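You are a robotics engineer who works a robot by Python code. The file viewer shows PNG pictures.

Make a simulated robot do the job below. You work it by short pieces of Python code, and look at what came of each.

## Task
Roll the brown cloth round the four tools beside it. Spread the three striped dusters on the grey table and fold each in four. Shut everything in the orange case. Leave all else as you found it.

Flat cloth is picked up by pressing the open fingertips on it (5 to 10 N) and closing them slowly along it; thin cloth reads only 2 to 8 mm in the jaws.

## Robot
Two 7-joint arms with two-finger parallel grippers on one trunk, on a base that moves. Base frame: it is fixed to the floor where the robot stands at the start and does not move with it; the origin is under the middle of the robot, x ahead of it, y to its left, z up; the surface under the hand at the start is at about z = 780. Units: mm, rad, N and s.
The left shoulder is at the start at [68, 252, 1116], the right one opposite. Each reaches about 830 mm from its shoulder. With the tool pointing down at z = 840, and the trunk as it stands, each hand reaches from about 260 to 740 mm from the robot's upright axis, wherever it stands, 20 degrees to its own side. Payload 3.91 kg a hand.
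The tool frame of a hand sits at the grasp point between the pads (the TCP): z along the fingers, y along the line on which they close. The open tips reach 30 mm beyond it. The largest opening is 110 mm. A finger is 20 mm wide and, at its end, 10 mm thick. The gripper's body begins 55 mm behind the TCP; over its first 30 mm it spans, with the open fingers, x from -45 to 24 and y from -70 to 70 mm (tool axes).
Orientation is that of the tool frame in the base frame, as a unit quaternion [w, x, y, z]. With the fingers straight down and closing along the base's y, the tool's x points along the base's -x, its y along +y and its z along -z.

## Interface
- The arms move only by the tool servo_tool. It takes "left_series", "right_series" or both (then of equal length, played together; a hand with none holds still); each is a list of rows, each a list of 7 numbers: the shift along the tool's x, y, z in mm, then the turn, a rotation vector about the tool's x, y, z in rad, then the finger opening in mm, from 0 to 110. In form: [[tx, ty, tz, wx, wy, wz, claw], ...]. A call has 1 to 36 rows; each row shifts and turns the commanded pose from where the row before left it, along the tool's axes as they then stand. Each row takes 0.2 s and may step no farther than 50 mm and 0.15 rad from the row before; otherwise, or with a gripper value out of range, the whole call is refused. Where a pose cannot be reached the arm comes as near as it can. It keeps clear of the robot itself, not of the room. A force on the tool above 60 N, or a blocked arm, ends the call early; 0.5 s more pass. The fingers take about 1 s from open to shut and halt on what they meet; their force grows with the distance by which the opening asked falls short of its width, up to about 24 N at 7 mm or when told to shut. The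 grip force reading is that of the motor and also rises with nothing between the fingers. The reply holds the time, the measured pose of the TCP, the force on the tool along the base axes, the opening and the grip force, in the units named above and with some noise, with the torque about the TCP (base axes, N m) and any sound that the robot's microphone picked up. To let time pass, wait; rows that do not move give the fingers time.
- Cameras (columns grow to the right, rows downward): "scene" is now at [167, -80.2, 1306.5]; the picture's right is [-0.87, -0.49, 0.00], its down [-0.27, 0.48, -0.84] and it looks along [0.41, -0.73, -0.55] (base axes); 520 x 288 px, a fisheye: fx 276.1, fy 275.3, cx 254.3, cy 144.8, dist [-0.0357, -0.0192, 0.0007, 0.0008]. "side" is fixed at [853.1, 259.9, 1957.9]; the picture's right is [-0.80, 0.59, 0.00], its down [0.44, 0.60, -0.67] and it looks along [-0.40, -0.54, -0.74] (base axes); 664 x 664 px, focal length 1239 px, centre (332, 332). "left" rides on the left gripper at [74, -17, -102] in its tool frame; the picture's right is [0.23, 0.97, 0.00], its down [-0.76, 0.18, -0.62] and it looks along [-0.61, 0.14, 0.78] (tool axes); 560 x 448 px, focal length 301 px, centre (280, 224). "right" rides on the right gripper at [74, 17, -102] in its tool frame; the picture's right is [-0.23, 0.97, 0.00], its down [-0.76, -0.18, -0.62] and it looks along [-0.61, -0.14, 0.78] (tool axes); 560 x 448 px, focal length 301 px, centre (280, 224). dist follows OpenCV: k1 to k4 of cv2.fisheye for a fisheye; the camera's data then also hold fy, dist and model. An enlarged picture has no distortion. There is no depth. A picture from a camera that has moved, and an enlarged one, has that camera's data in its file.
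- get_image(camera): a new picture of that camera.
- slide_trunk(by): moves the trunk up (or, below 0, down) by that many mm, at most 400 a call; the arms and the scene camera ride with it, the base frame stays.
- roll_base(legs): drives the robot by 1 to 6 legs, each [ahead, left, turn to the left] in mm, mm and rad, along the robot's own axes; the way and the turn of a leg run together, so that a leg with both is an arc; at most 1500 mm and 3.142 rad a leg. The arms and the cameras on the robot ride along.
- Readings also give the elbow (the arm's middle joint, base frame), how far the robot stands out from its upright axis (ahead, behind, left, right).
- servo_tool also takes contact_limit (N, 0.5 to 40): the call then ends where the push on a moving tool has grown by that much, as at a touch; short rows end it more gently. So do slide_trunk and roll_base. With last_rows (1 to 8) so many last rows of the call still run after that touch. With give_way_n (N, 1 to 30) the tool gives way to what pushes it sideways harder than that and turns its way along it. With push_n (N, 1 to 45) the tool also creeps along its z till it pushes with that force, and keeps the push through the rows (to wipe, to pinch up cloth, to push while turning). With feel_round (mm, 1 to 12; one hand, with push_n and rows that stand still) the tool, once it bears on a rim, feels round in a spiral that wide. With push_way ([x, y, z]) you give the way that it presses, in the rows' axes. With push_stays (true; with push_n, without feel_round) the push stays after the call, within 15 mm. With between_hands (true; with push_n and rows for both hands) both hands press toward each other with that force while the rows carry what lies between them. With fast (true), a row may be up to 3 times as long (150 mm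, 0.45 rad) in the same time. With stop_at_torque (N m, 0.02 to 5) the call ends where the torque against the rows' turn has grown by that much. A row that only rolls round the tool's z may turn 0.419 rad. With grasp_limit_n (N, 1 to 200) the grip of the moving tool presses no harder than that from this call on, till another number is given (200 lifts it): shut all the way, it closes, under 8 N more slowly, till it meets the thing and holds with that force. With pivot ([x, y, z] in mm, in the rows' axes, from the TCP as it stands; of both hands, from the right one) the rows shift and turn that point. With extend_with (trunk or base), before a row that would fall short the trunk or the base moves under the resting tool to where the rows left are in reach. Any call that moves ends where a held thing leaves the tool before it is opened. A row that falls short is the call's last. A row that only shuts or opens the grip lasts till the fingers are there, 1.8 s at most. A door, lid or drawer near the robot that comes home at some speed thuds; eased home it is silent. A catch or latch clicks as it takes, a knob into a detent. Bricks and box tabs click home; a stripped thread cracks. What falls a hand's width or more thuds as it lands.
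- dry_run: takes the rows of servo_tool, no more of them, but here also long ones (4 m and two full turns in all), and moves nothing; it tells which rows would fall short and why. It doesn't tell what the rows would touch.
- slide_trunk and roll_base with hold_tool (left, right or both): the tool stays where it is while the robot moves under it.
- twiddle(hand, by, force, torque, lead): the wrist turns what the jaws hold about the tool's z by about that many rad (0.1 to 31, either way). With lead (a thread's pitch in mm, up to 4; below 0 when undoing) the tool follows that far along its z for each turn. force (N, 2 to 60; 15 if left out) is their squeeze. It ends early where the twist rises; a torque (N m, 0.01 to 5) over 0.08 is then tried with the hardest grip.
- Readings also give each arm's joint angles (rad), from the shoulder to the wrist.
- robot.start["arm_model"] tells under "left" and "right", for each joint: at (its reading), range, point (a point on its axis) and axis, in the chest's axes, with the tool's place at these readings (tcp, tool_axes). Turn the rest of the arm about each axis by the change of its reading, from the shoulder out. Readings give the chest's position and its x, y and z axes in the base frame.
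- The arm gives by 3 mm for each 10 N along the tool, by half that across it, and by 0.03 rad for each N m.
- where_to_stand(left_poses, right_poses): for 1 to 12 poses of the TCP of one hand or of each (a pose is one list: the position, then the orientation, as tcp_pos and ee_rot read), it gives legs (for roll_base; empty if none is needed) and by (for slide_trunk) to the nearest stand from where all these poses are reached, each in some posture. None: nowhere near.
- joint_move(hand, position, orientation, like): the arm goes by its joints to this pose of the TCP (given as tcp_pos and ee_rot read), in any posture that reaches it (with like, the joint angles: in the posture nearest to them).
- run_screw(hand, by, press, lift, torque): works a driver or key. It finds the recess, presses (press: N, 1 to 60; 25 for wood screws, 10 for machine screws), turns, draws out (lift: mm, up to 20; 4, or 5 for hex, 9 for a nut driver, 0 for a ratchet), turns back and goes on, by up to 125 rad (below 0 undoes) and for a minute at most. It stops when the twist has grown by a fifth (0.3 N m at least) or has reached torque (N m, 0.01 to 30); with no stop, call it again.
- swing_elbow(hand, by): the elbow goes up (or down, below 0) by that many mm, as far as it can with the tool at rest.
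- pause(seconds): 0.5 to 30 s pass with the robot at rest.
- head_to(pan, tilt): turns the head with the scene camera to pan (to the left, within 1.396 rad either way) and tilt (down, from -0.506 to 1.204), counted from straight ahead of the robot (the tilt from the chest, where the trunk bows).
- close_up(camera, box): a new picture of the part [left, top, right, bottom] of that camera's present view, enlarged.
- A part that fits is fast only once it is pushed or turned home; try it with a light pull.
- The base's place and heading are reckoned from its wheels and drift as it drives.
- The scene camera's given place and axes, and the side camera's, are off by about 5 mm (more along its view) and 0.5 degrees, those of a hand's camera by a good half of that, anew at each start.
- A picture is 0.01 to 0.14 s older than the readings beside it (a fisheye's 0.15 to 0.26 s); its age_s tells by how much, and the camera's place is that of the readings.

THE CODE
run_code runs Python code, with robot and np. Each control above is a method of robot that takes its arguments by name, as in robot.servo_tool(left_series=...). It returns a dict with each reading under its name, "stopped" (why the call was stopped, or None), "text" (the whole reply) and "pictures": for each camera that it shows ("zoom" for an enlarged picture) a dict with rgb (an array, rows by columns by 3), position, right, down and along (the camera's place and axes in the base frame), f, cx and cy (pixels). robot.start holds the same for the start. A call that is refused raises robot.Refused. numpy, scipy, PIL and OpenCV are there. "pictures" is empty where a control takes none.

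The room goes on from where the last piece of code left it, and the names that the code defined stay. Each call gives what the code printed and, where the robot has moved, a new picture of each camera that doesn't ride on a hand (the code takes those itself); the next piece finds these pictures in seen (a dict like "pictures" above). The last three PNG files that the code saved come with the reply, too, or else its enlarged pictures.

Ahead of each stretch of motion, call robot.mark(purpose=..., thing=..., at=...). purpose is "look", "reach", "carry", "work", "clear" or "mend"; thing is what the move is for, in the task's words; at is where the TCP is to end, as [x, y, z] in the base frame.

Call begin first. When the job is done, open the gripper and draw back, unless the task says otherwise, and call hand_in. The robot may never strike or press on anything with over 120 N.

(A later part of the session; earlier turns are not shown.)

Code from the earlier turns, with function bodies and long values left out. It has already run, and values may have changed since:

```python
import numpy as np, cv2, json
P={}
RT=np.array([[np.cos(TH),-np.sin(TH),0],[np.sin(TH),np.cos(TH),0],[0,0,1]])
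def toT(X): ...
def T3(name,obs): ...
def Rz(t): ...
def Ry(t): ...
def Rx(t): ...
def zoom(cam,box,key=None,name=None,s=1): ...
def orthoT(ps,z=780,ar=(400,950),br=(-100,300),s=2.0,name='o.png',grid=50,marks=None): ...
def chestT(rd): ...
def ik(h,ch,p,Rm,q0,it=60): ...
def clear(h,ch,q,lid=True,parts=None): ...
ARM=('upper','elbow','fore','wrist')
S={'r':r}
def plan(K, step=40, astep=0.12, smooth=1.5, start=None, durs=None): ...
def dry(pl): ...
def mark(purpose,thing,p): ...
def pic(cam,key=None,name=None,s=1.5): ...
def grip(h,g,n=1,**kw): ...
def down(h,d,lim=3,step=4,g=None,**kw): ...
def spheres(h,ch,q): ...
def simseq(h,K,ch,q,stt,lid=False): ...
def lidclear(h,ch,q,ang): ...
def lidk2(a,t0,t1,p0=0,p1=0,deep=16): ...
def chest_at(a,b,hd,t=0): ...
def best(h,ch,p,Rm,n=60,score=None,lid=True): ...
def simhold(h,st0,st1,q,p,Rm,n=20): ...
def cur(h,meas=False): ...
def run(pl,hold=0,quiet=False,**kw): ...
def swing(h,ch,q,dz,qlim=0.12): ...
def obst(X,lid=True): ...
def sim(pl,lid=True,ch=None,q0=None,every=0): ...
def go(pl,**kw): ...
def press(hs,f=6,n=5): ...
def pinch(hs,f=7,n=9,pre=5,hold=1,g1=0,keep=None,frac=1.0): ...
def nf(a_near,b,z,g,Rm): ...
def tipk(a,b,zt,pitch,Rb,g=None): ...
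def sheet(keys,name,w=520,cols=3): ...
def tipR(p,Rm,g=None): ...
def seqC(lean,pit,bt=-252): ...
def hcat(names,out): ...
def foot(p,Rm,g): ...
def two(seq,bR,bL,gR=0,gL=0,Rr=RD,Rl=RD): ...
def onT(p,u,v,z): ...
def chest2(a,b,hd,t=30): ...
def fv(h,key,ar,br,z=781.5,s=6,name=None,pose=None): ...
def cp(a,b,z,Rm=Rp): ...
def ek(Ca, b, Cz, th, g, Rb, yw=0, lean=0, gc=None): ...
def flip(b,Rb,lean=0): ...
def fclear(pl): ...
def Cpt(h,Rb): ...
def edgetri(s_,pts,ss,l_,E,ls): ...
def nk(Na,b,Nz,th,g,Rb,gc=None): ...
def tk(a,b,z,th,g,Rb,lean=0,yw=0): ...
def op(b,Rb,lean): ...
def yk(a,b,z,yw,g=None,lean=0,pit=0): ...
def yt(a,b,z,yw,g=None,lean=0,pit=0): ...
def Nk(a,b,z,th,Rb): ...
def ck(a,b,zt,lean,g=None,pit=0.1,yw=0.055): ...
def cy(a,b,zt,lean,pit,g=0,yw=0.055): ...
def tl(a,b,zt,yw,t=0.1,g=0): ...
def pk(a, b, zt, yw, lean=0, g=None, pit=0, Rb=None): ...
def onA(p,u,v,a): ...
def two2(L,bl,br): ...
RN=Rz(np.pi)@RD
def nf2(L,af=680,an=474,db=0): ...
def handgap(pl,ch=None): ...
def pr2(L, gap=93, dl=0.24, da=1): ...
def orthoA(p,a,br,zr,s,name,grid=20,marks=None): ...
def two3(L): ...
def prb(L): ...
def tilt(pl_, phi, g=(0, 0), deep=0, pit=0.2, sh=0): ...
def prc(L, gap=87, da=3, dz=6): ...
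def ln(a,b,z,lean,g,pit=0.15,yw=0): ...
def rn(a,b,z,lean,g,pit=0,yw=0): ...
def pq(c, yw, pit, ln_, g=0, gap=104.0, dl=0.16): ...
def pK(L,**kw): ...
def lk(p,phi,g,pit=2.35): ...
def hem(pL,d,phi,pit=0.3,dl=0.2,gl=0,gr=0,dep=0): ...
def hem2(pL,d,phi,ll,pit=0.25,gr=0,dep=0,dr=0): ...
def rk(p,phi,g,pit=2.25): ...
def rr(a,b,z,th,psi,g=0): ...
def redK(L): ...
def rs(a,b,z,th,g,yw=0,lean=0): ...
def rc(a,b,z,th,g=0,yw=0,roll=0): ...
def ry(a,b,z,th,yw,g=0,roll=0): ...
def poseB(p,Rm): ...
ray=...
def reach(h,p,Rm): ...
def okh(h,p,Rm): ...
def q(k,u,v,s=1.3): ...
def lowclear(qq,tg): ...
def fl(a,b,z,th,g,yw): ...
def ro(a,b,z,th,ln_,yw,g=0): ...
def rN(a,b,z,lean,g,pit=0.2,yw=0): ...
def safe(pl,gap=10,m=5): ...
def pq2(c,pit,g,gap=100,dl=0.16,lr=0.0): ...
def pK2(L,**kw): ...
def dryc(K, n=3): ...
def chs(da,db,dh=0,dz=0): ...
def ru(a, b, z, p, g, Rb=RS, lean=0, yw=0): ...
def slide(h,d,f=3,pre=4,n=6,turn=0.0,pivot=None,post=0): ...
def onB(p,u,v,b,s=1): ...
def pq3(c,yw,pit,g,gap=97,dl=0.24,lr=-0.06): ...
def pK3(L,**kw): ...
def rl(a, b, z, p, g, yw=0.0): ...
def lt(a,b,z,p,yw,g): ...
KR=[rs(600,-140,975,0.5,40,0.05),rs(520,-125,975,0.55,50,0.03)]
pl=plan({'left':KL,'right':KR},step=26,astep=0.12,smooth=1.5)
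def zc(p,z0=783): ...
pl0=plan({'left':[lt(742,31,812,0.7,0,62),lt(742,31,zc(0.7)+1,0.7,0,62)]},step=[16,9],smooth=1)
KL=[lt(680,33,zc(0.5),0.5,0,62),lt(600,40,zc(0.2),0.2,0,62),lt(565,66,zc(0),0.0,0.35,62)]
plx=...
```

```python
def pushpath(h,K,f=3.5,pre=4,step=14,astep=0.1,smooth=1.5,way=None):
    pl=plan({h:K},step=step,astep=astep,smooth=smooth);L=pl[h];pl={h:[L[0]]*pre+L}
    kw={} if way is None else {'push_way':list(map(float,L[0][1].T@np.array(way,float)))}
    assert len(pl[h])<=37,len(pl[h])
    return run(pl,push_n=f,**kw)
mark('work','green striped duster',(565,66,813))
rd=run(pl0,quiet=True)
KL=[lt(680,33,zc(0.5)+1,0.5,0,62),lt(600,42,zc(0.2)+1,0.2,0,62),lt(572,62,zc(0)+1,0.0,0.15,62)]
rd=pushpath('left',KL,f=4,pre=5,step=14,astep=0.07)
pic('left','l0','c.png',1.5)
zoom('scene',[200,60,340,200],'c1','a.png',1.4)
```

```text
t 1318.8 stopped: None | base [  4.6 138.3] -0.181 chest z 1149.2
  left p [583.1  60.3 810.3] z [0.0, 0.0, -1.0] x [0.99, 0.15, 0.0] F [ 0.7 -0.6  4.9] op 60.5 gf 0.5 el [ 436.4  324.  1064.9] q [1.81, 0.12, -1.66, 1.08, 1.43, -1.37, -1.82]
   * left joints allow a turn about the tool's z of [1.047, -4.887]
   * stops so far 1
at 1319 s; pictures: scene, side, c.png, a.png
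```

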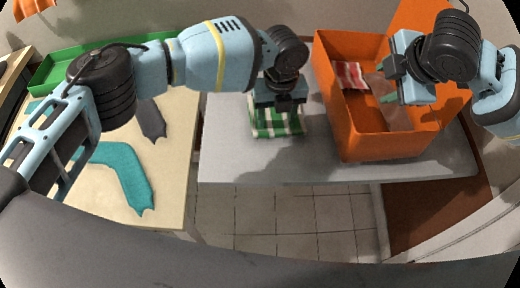

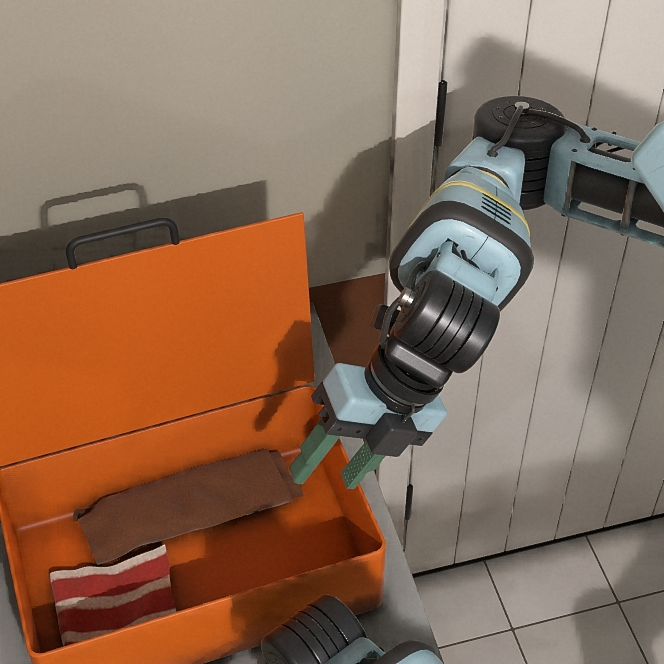

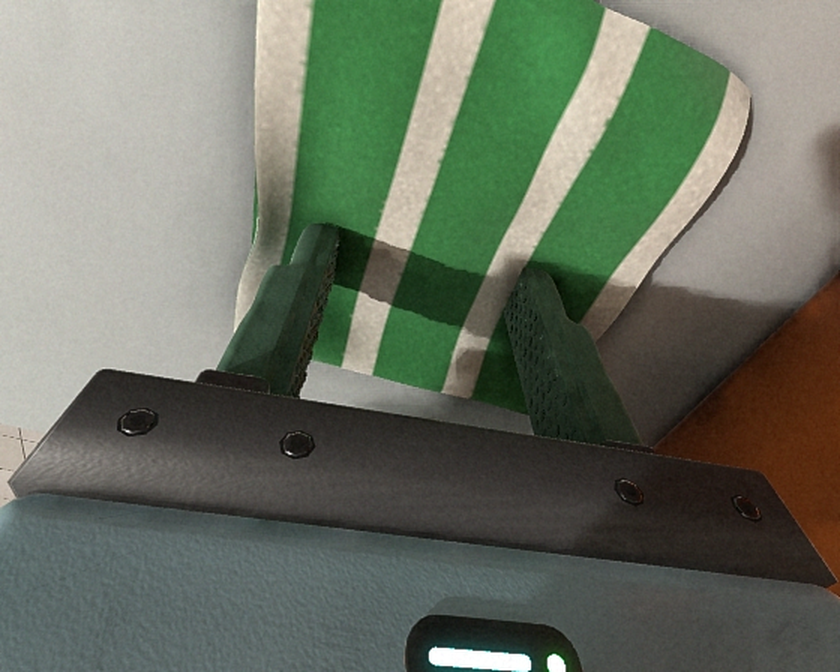

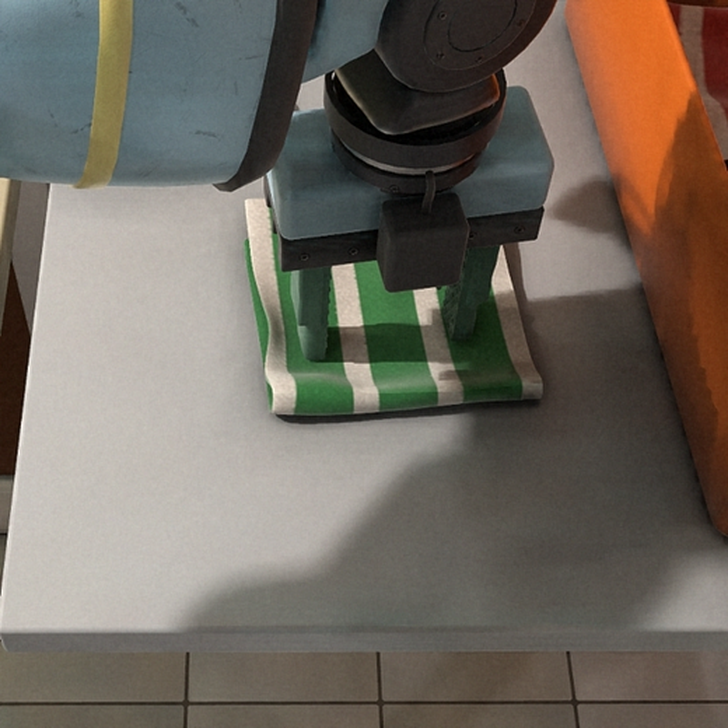

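```python
z0=cur('left',True)[0][2]-30
KL=[lt(562,68,z0,0,0.8,62),lt(552,70,z0,0,1.7,62),lt(540,68,z0,0,2.6,62),lt(525,66,z0,0,np.pi+0.08,62)]
mark('work','green striped duster',(525,66,810))
rd=pushpath('left',KL,f=3.5,pre=1,step=14,astep=0.125,smooth=2)
pic('left','l0','c.png',1.5)
zoom('scene',[200,70,340,210],'c1','a.png',1.4)
```

```text
t 1324.7 stopped: None | base [  4.6 138.3] -0.181 chest z 1149.2
  left p [524.4  66.7 811. ] z [-0.0, 0.0, -1.0] x [-1.0, -0.08, 0.0] F [0.4 0.4 4.2] op 60.3 gf 0.1 el [ 419.   355.9 1003.1] q [1.59, 0.2, -1.35, 1.39, 1.12, -1.61, 1.39]
   * left joints allow a turn about the tool's z of [4.363, -2.094]
   * stops so far 1
at 1325 s; pictures: scene, side, c.png, a.png
```

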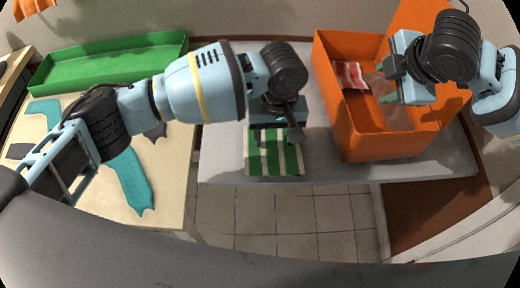

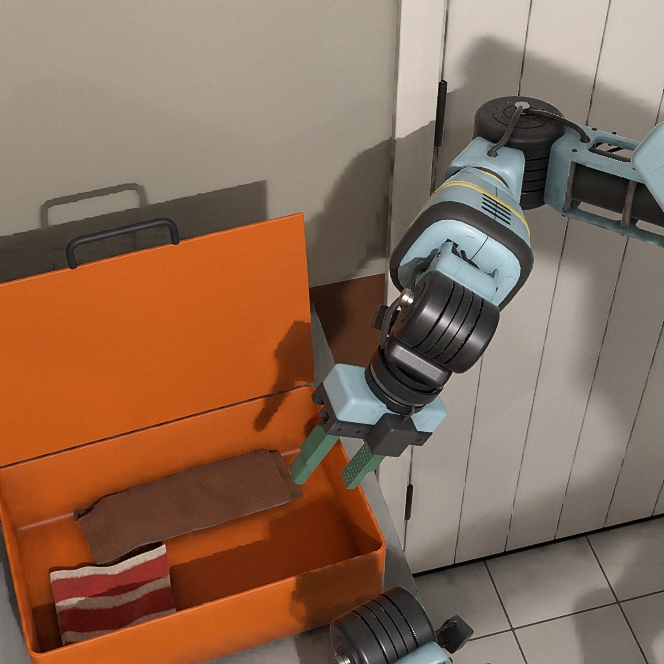

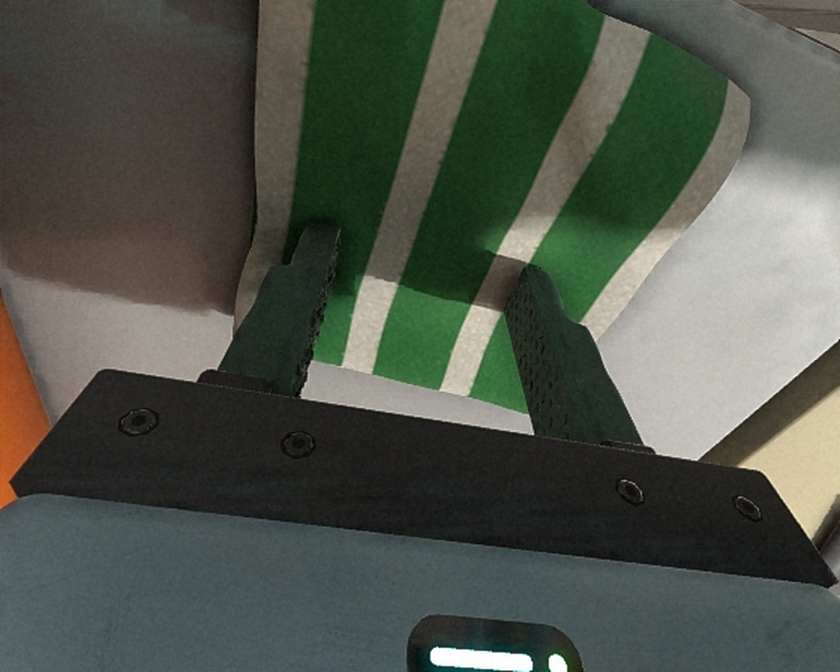

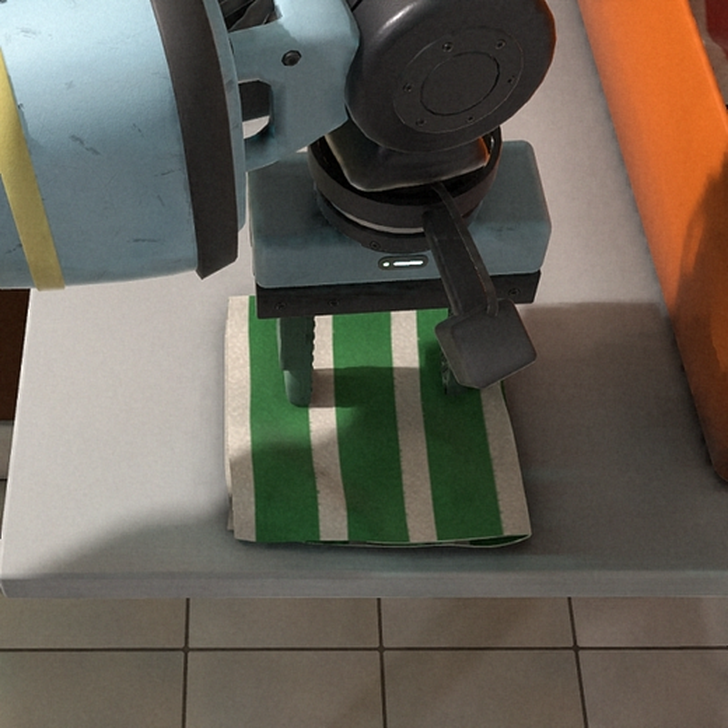

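```python
zoom('scene',[238,150,312,190],'c1','a.png',1.8)
zoom('scene',[220,110,330,220],'c2');orthoT(P['c2'],786,(400,600),(-20,180),4,'b.png',10)
```

```text
at 1325 s; pictures: a.png, b.png
```

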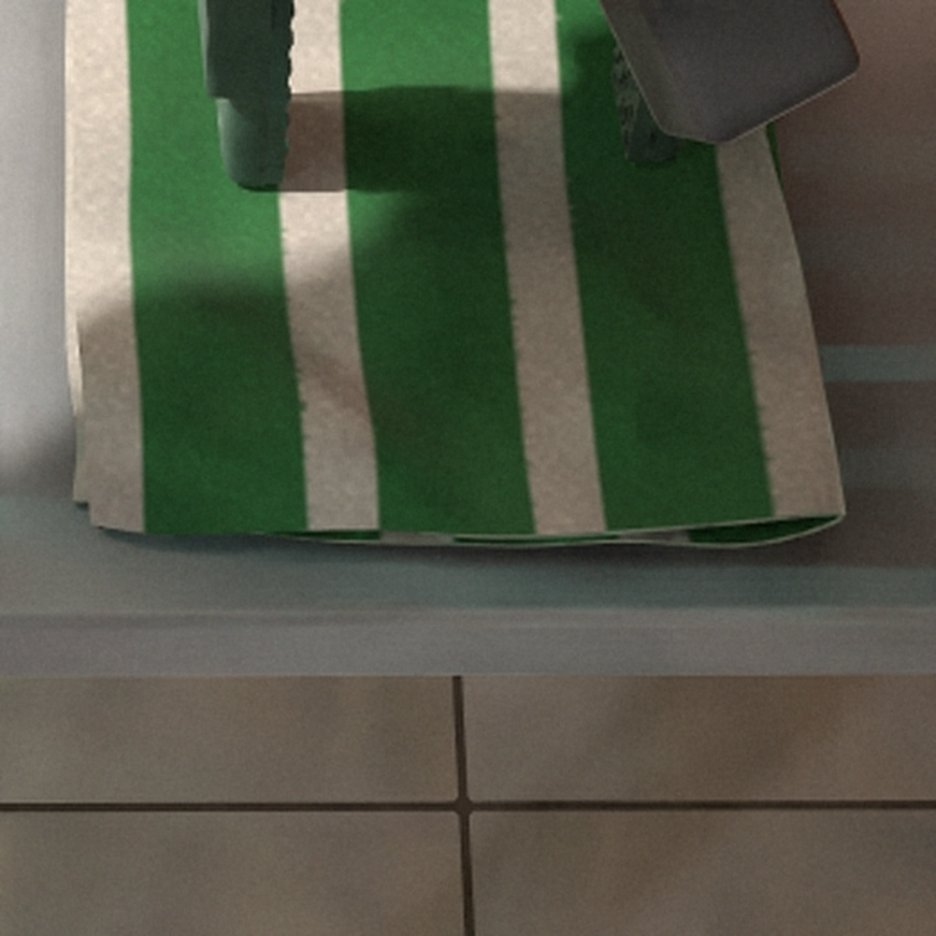

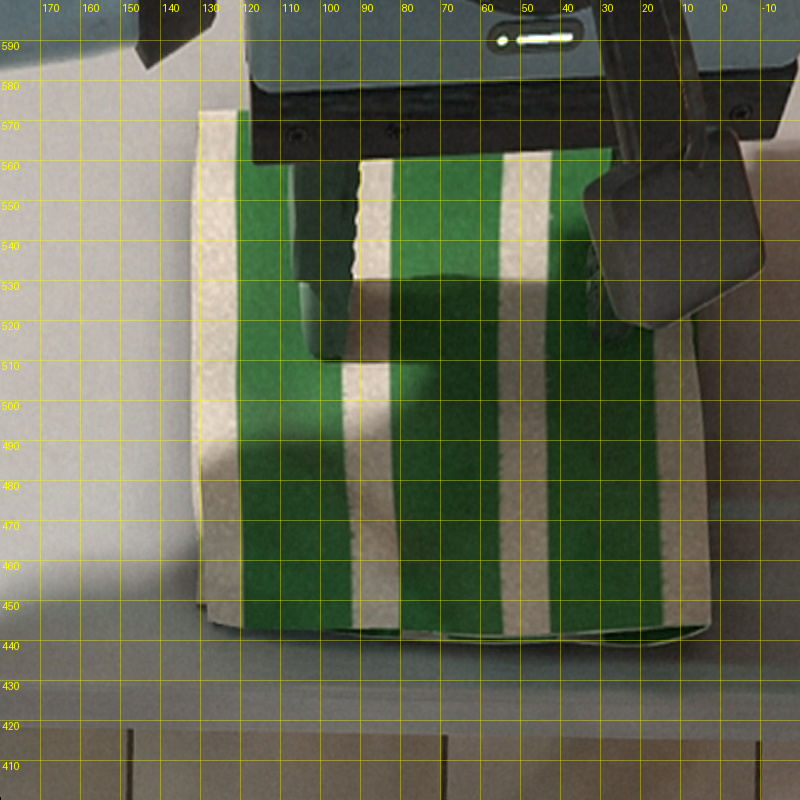

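```python
z0=cur('left',True)[0][2]-30
KL=[lt(477,66,z0+3,-0.3,np.pi+0.08,62)]
KR=[rs(440,-70,940,0.7,54,0.0),rs(385,30,830,0.95,60,0.0),rs(392,72,780,1.15,62,0.0),rs(412,76,770,1.18,60,0.0),rs(427,76,772,1.18,46,0.0)]
plx=plan({'left':KL*5,'right':KR},step=[30,30,22,12,8],astep=0.1,smooth=1.5);safe(plx,gap=15);fclear({'right':plx['right']})
```

```text
sim left worst (76, 'table', 'body', 5) arm (122, 'caseL', 'wrist', 5) ok True q [1.55, 0.17, -1.28, 1.3, 1.34, -1.72, 1.34]
 sim right worst (76, 'wallR', 'elbow', 2) arm (76, 'wallR', 'elbow', 2) ok True q [1.41, 0.23, -2.01, 1.99, -0.37, -1.7, 0.27]
 hand gap (52, 8, 'cam', 'body')
dry 18 rows: every row is in reach
SAFE
 fingers vs table right (np.float64(4.8), 18, array([418.,  65., 751.]))
at 1325 s; pictures: scene, side
```

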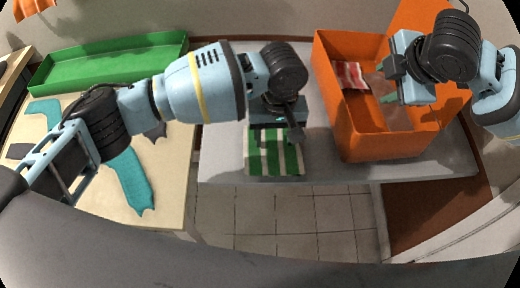

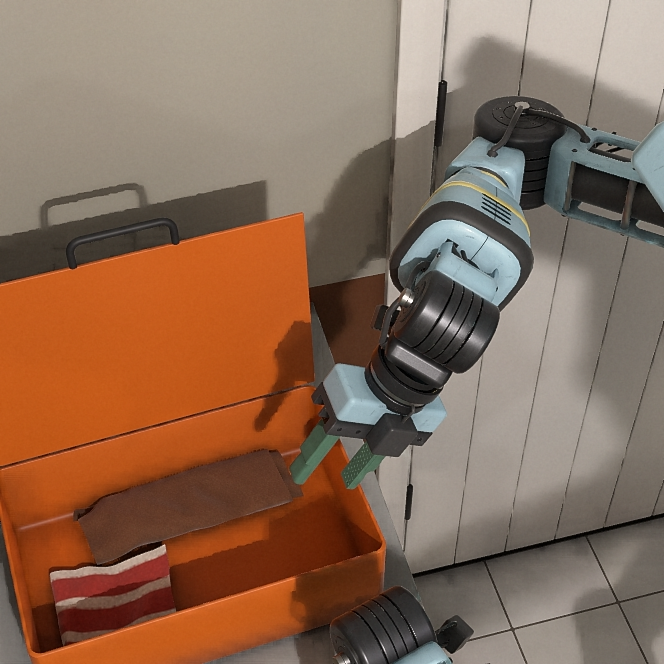

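```python
mark('work','green striped duster',(483,66,812))
rd=pushpath('left',[lt(477,66,z0+2,-0.2,np.pi+0.08,62)],f=3.5,pre=1,step=9,astep=0.06,smooth=1.5,way=(0,0,-1))
KR=[rs(440,-70,940,0.7,54,0.0),rs(385,30,830,0.95,60,0.0),rs(390,72,778,1.15,62,0.0),rs(408,76,768,1.18,62,0.0)]
pl=plan({'right':KR},step=[30,30,22,10],astep=0.1,smooth=1.5)
plx=dict(pl);plx['left']=[cur('left')]*len(pl['right'])
if handgap(plx)>15 and safe(pl):
    mark('reach','green striped duster',pl['right'][-1][0])
    rd=run(pl,hold=1)
    zoom('right',[130,30,450,290],'r1','d.png',1.5)
    zoom('scene',[220,110,330,220],'c2');orthoT(P['c2'],786,(370,570),(-20,180),4,'b.png',10)
```

```text
t 1326.7 stopped: None | base [  4.6 138.3] -0.181 chest z 1149.2
  left p [483.5  66.6 812.4] z [-0.2, -0.01, -0.98] x [-0.98, -0.08, 0.2] F [-0.3 -0.7  2. ] op 60.5 gf 0.0 el [413.7 356.  990.1] q [1.54, 0.2, -1.29, 1.4, 1.26, -1.69, 1.4]
   * left joints allow a turn about the tool's z of [4.363, -1.745]
   * stops so far 1
 hand gap (41, 8, 'cam', 'body')
 sim right worst (76, 'wallR', 'elbow', 2) arm (76, 'wallR', 'elbow', 2) ok True q [1.38, 0.23, -2.04, 2.01, -0.41, -1.75, 0.28]
dry 16 rows: every row is in reach
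SAFE
t 1330.2 stopped: None | base [  4.6 138.3] -0.181 chest z 1149.2
  right p [380.6  76.5 779.5] z [0.93, 0.0, -0.38] x [0.0, -1.0, 0.0] F [-0.6  0.2 -0.5] op 62.1 gf 0.1 el [ 265.8 -215.5  929.9] q [1.38, 0.22, -2.04, 2.01, -0.41, -1.74, 0.28]
   * right joints allow a turn about the tool's z of [3.665, -4.014]
   * stops so far 1
at 1330 s; pictures: scene, side, d.png, b.png
```

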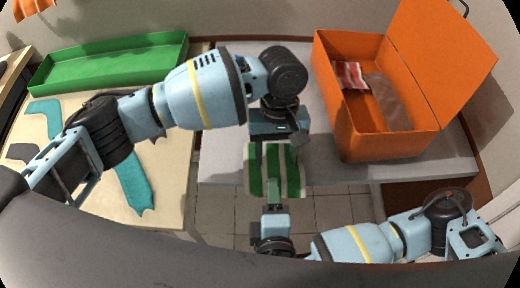

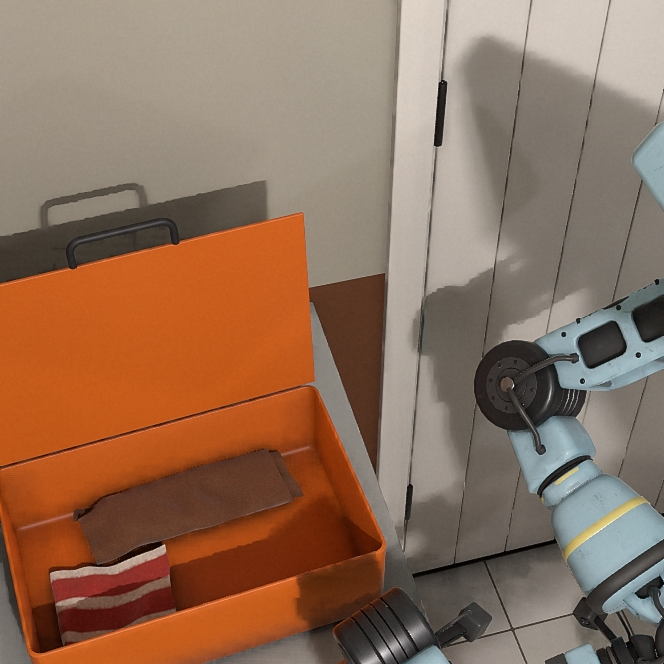

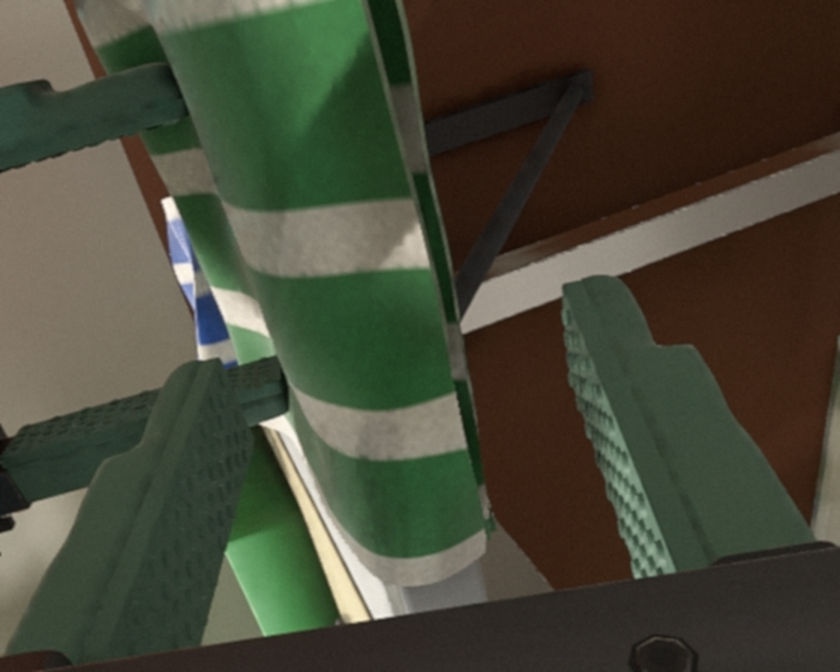

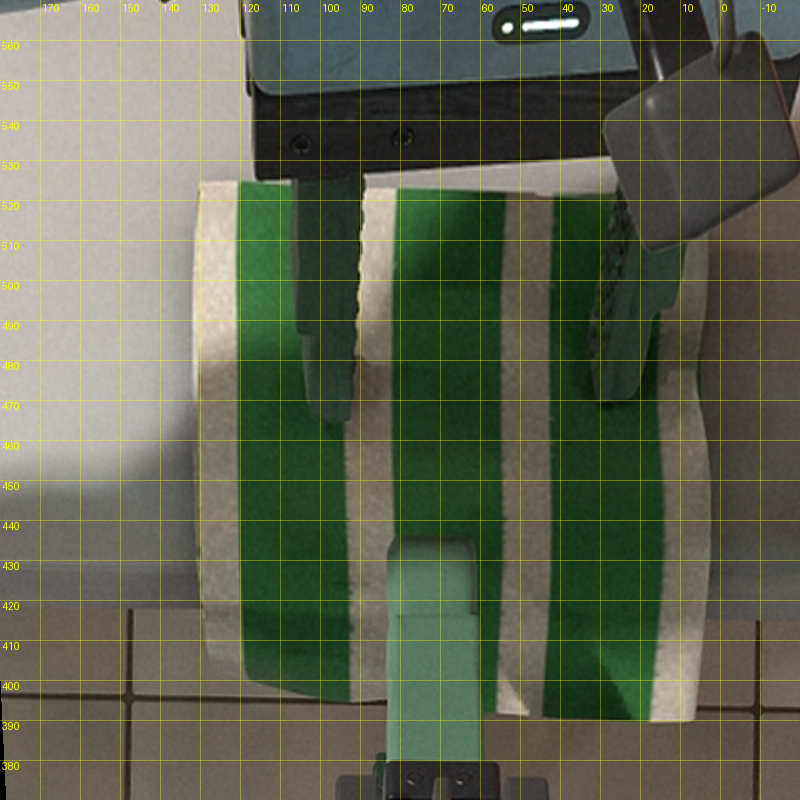

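```python
KR=[rl(421,76,746,1.2,58),rl(420.5,76,762,1.2,44),rl(418.5,76,778,1.2,28)]
pl=plan({'right':KR},step=[9,6,6],astep=0.08,smooth=1.0);fclear(pl)
plx=dict(pl);plx['left']=[cur('left')]*len(pl['right'])
if handgap(plx)>15 and safe(pl):
    mark('reach','green striped duster',pl['right'][-1][0])
    rd=run(pl,hold=1)
    zoom('right',[170,20,400,260],'r1','d.png',1.7)
```

```text
fingers vs table right (np.float64(2.3), 4, array([421.,  65., 754.]))
 hand gap (62, 7, 'cam', 'body')
 sim right worst (83, 'table', 'body', 3) arm (141, 'table', 'fore', 3) ok True q [1.43, 0.23, -2.0, 2.04, -0.38, -1.75, 0.25]
dry 7 rows: every row is in reach
SAFE
t 1332.0 stopped: None | base [  4.6 138.3] -0.181 chest z 1147.8
  right p [396.  76. 802.] z [0.93, 0.0, -0.37] x [0.0, -1.0, -0.01] F [-0.7  0.2 -0.6] op 28.1 gf 0.0 el [ 276.2 -220.3  942. ] q [1.44, 0.23, -2.0, 2.04, -0.37, -1.74, 0.26]
   * right joints allow a turn about the tool's z of [3.665, -2.443]
   * stops so far 1
at 1332 s; pictures: scene, side, d.png
```

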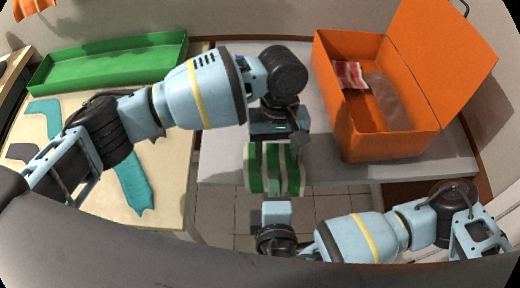

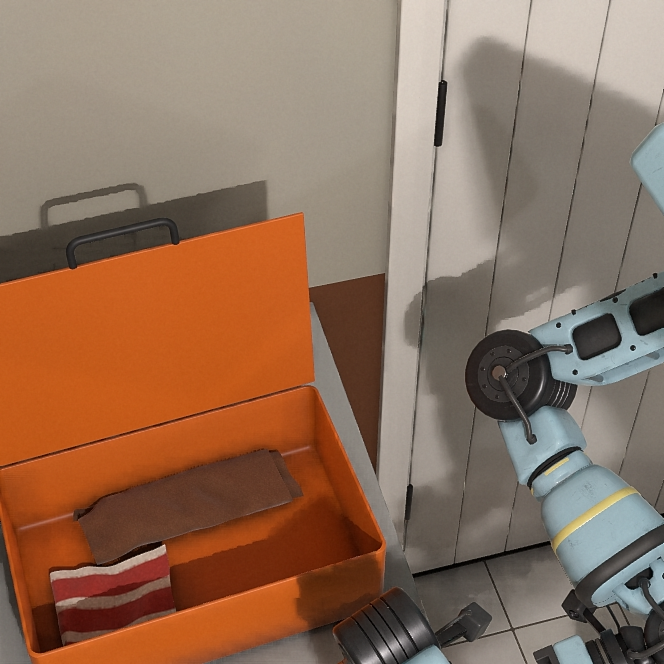

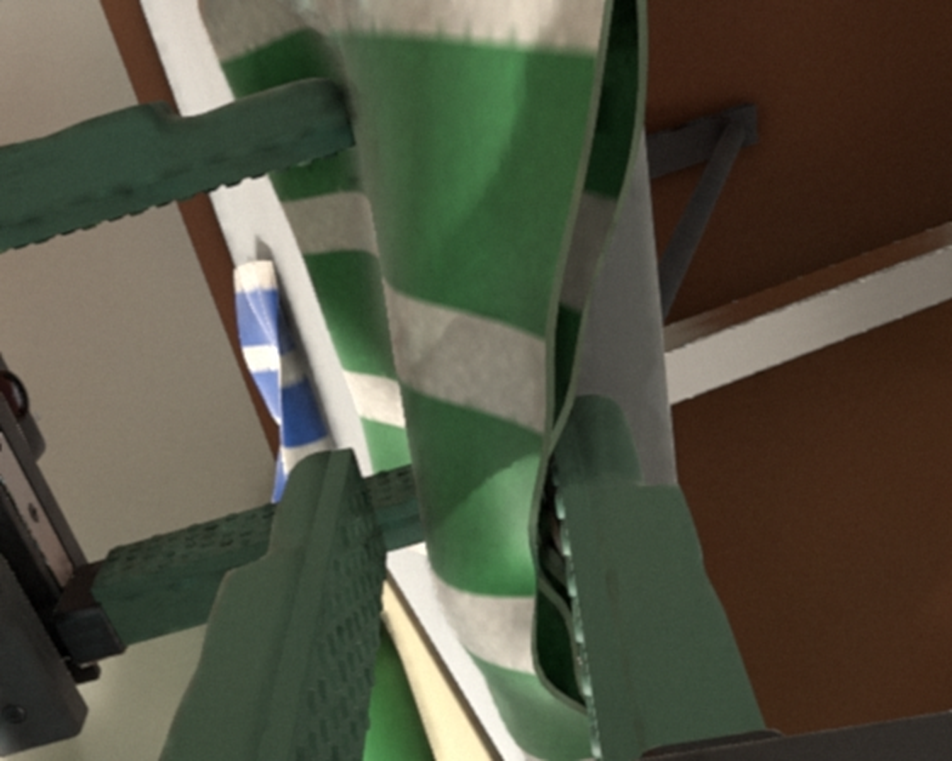

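```python
KR=[rl(418.5,76,780,1.2,16),rl(418.5,76,782,1.2,10)]
pl=plan({'right':KR},step=4,astep=0.05,smooth=0.5,durs=[2,1])
rd=run(pl,quiet=True);rd=grip('right',0,1)
zoom('right',[210,90,350,240],'r1','d.png',1.7)
zoom('scene',[220,110,330,220],'c2');orthoT(P['c2'],786,(370,570),(-20,180),4,'b.png',10)
```

```text
t 1333.7 stopped: None | base [  4.6 138.3] -0.181 chest z 1147.8
  right p [392.   76.1 798. ] z [0.93, 0.0, -0.36] x [0.0, -1.0, 0.0] F [-0.4 -0.  -0.3] op 4.1 gf 19.5 el [ 274.1 -217.9  939.2] q [1.42, 0.23, -2.01, 2.04, -0.39, -1.75, 0.25]
   * left_mean force [-0.81, -0.16, 2.67]
   * right_mean force [-0.39, 0.26, -0.34]
   * right joints allow a turn about the tool's z of [3.665, -4.014]
   * stops so far 1
at 1334 s; pictures: scene, side, d.png, b.png
```

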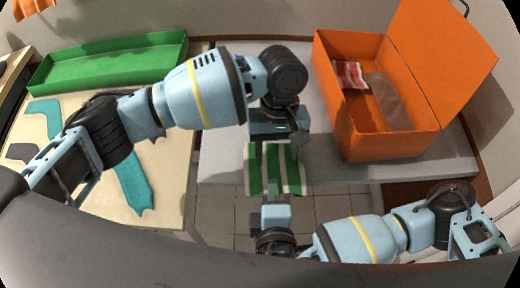

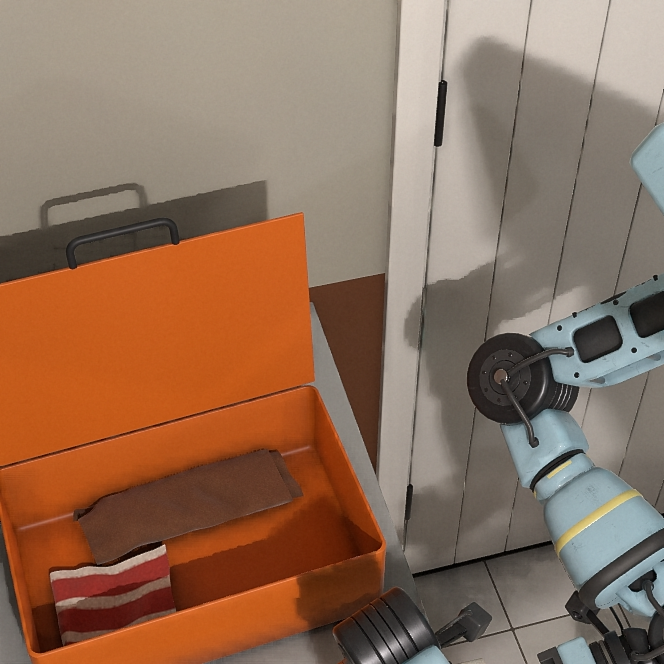

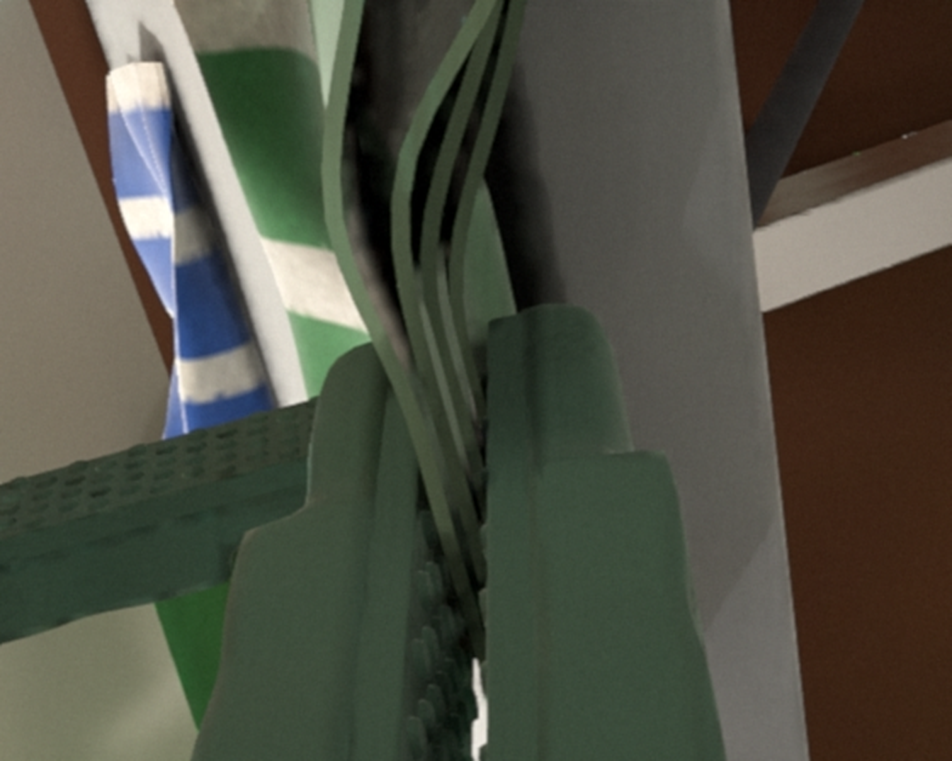

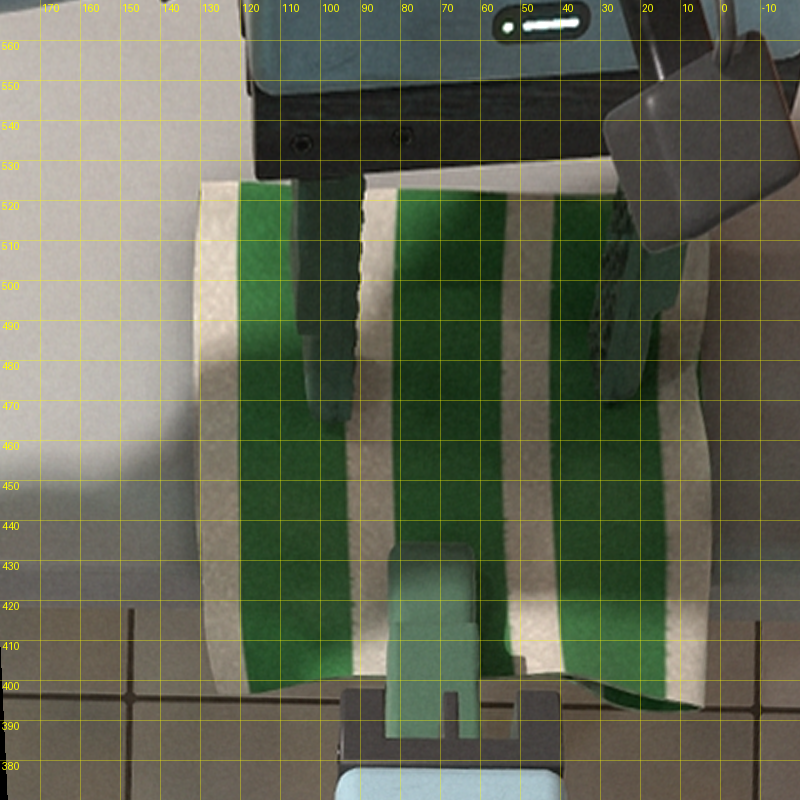

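```python
ch=chestT(S['r']);qr=np.array([1.68,0.45,-1.44,1.15,0.99,-0.91,-1.0])
for a in (590,605,620,635,650):
    out=[]
    for p in (0.3,0.4,0.5,0.6):
        k=rs(a,-151,795,p,0,0.07);qq,ok=ik('right',ch,k[0],k[1],qr,200);out.append((p,ok,clear('right',ch,qq),clear('right',ch,qq,True,ARM)[0]))
    print(a,out)
```

```text
590 [(0.3, True, (13, 'caseN', 'body'), 47), (0.4, True, (0, 'caseN', 'body'), 49), (0.5, True, (-9, 'caseN', 'body'), 43), (0.6, True, (-11, 'caseN', 'body'), 32)]
605 [(0.3, True, (18, 'caseL', 'body'), 46), (0.4, True, (15, 'caseN', 'body'), 46), (0.5, True, (6, 'caseN', 'body'), 45), (0.6, True, (-3, 'caseN', 'body'), 32)]
620 [(0.3, True, (19, 'caseL', 'body'), 47), (0.4, True, (18, 'caseL', 'body'), 45), (0.5, True, (17, 'caseL', 'body'), 46), (0.6, True, (12, 'caseN', 'body'), 33)]
635 [(0.3, True, (20, 'caseL', 'body'), 48), (0.4, True, (19, 'caseL', 'body'), 45), (0.5, True, (18, 'caseL', 'body'), 43), (0.6, True, (18, 'caseL', 'body'), 37)]
650 [(0.3, True, (22, 'caseL', 'body'), 50), (0.4, True, (20, 'caseL', 'body'), 46), (0.5, True, (20, 'caseL', 'body'), 39), (0.6, True, (19, 'caseL', 'body'), 35)]
at 1334 s; pictures: none, as the robot has not moved
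```

```python
c=cur('right');tR=c[0]+30*c[1][:,2]
KL=[lt(484,70,830,-0.15,np.pi+0.08,62),lt(540,140,880,0.1,np.pi+0.05,62),lt(610,180,885,0.35,np.pi,62),lt(660,185,880,0.5,np.pi,62),lt(680,180,875,0.55,np.pi,62),lt(690,178,872,0.55,np.pi,62),lt(700,175,870,0.55,np.pi,62),lt(705,172,868,0.55,np.pi,62)]
KR=[rs(*tR,1.2,0,0.0),rs(424,76,803,1.15,0,0.0),rs(448,72,852,0.95,0,0.0),rs(492,58,905,0.75,0,0.01),rs(555,5,995,0.6,0,0.03),rs(625,-75,1020,0.6,0,0.05),rs(690,-142,1000,0.65,0,0.07),rs(708,-147,930,0.7,0,0.07)]
pl=plan({'left':KL,'right':KR},step=[16,28,24,22,26,26,26,18],astep=0.09,smooth=2)
if safe(pl,gap=25):
    mark('carry','green striped duster',pl['right'][-1][0])
    rd=run(pl,hold=2)
    pic('right','r0','d.png',1.3)
    zoom('side',[0,400,264,664],'s1','b.png',1.3)
    zoom('scene',[305,10,425,130],'c1','a.png',1.3)
```

```text
sim left worst (79, 'table', 'body', 0) arm (126, 'caseL', 'wrist', 0) ok True q [1.72, 0.45, -1.34, 1.43, 0.78, -1.39, 1.16]
 sim right worst (51, 'lid', 'fore', 32) arm (51, 'lid', 'fore', 32) ok True q [1.76, 0.48, -1.23, 1.3, 0.92, -1.1, -0.99]
 hand gap (67, 0, 'cam', 'body')
dry 32 rows: every row is in reach
SAFE
t 1340.6 stopped: None | base [  4.6 138.3] -0.181 chest z 1148.9
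  left p [689.  172.1 893.8] z [0.52, 0.0, -0.85] x [-0.85, -0.01, -0.52] F [0.2 1.1 0.2] op 60.5 gf 0.0 el [ 430.3  436.1 1048.1] q [1.71, 0.45, -1.33, 1.43, 0.77, -1.39, 1.16]
  right p [ 687.7 -149.3  952.8] z [0.64, 0.04, -0.77] x [0.07, -1.0, -0.0] F [-0.7 -0.1 -0.5] op 4.1 gf 19.0 el [ 295.6 -301.8 1066. ] q [1.76, 0.48, -1.23, 1.31, 0.92, -1.1, -0.99]
   * left_mean force [0.52, 1.1, 0.05]
   * right_mean force [-0.61, 0.08, -0.62]
   * left joints allow a turn about the tool's z of [4.538, -2.793]
   * right joints allow a turn about the tool's z of [4.887, -2.269]
   * stops so far 1
at 1341 s; pictures: scene, side, d.png, b.png, a.png
```

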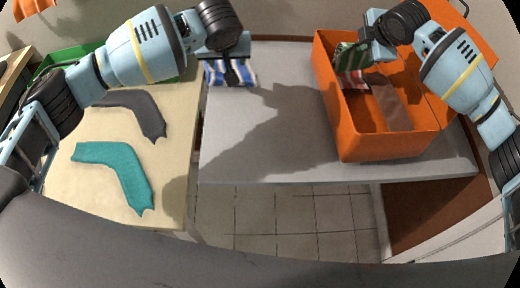

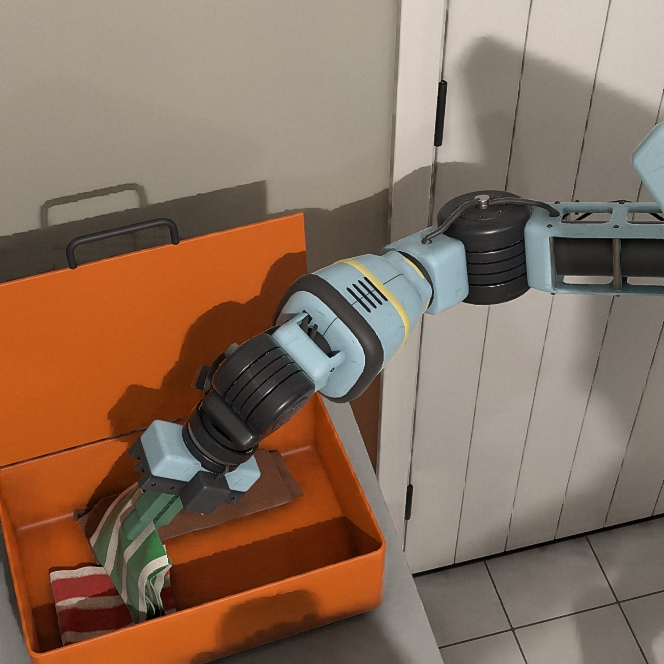

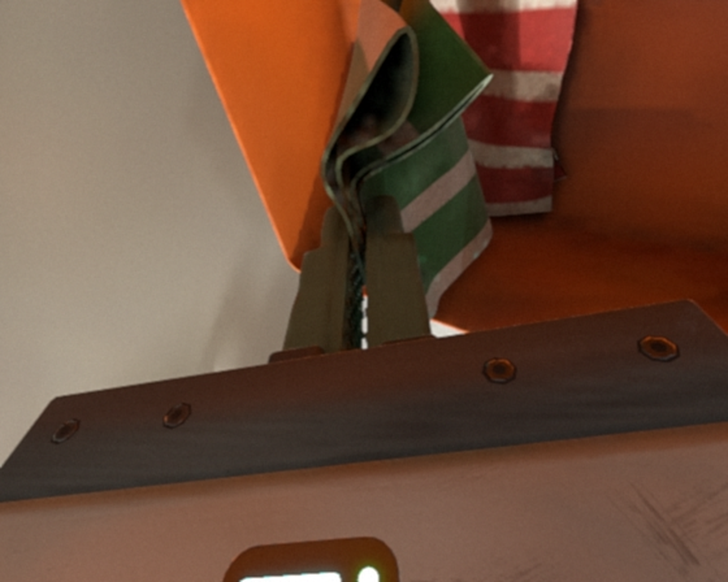

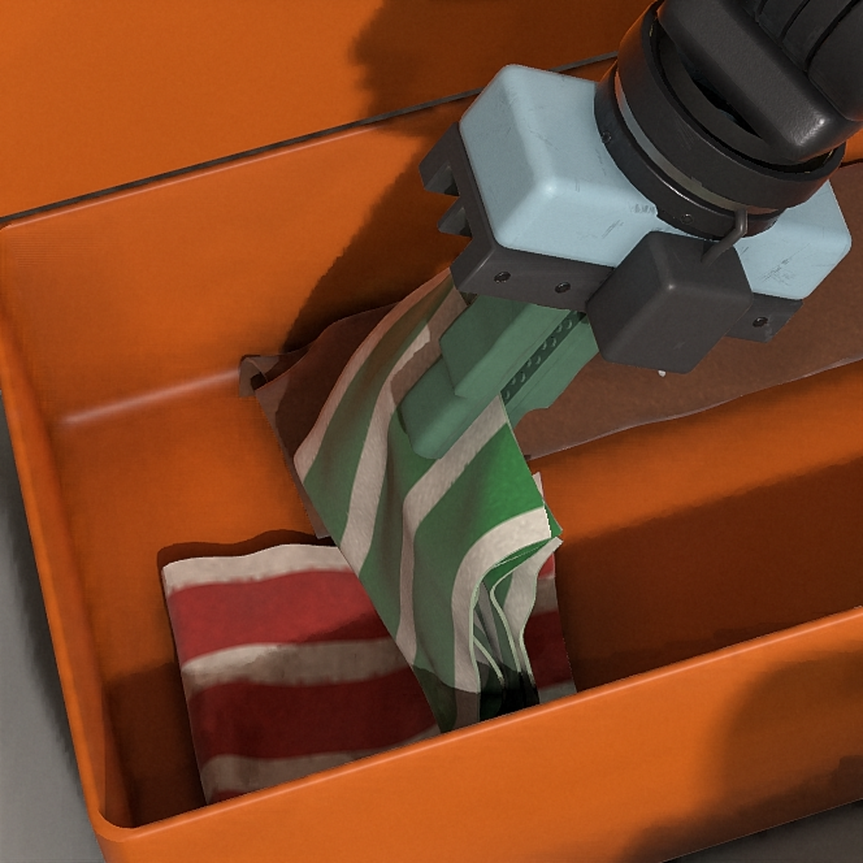

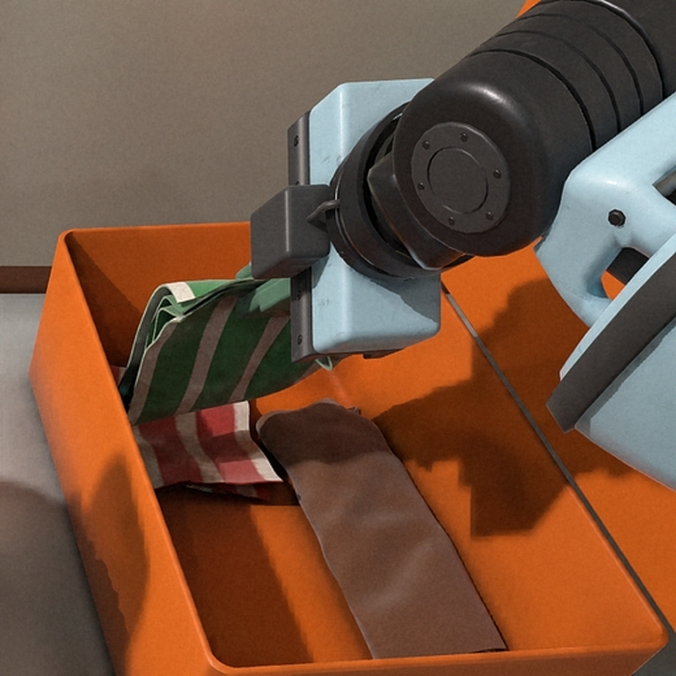

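```python
zoom('right',[230,0,420,250],'r1','d.png',1.6)
T3('bottom left',[q('c1',131,423,1.3),q('r0',492,236,1.3)])
def onA(p,u,v,a,s=1):
    o=toT(np.array(p['position']));d=RT.T@ray(p,u/s,v/s);return (o+d*(a-o[0])/d[0]).round(1)
for z in (820,835,850): print(z,onT(P['s1'],297/1.3,470/1.3,z),onT(P['c1'],283/1.3,388/1.3,z))
for b in (-195,-205,-215): print(b,onB(P['r0'],492,75,b,1.3))
```

```text
bottom left [691.6 -99.3 845.4] [1.4 1.4]
820 [ 759.2 -216.6  820. ] [ 749.5 -220.6  820. ]
835 [ 758.5 -206.6  835. ] [ 732. -210.  835.]
850 [ 757.8 -196.5  850. ] [ 714.4 -199.5  850. ]
-195 [ 670.8 -195.   898.7]
-205 [ 654.1 -205.   933.9]
-215 [ 637.4 -215.   969.2]
at 1341 s; pictures: d.png
```

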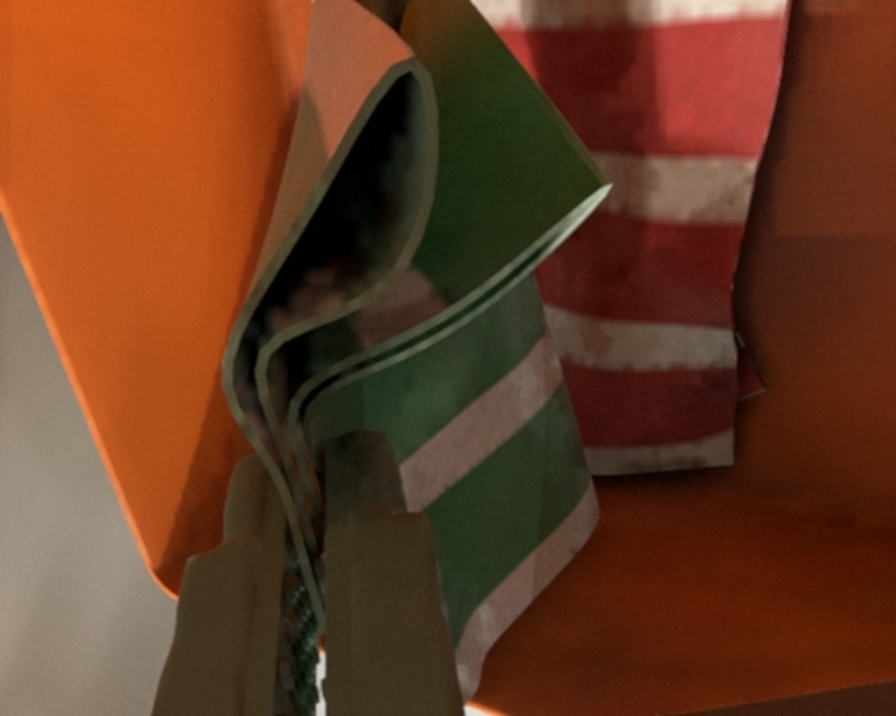

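```python
KR=[rs(736,-150,908,0.58,0,-0.12),rs(726,-152,882,0.6,0,-0.1),rs(682,-159,852,0.62,0,0.0),rs(640,-165,838,0.55,0,0.07),rs(621,-166,832,0.48,0,0.07)]
pl=plan({'right':KR},step=[12,10,14,14,10],astep=0.07,smooth=1.5)
if safe(pl):
    mark('carry','green striped duster',pl['right'][-1][0])
    rd=run(pl,hold=2)
    zoom('right',[110,0,470,290],'r1','d.png',1.5)
    zoom('side',[20,430,254,664],'s1','b.png',1.3)
    zoom('scene',[315,40,415,140],'c1','a.png',1.3)
```

```text
sim right worst (34, 'caseN', 'body', 17) arm (37, 'lid', 'fore', 15) ok True q [1.63, 0.61, -1.29, 1.49, 0.96, -1.18, -0.94]
dry 17 rows: every row is in reach
SAFE
t 1344.8 stopped: None | base [  4.6 138.3] -0.181 chest z 1148.4
  right p [ 606.7 -166.4  858.2] z [0.46, 0.03, -0.88] x [0.07, -1.0, -0.0] F [-0.5  0.  -0.5] op 4.1 gf 19.4 el [ 256.4 -336.8 1033. ] q [1.63, 0.62, -1.29, 1.5, 0.96, -1.18, -0.93]
   * left_mean force [0.61, 1.0, -0.13]
   * right_mean force [-0.6, 0.16, -0.52]
   * right joints allow a turn about the tool's z of [4.887, -2.269]
   * stops so far 1
at 1345 s; pictures: scene, side, d.png, b.png, a.png
```

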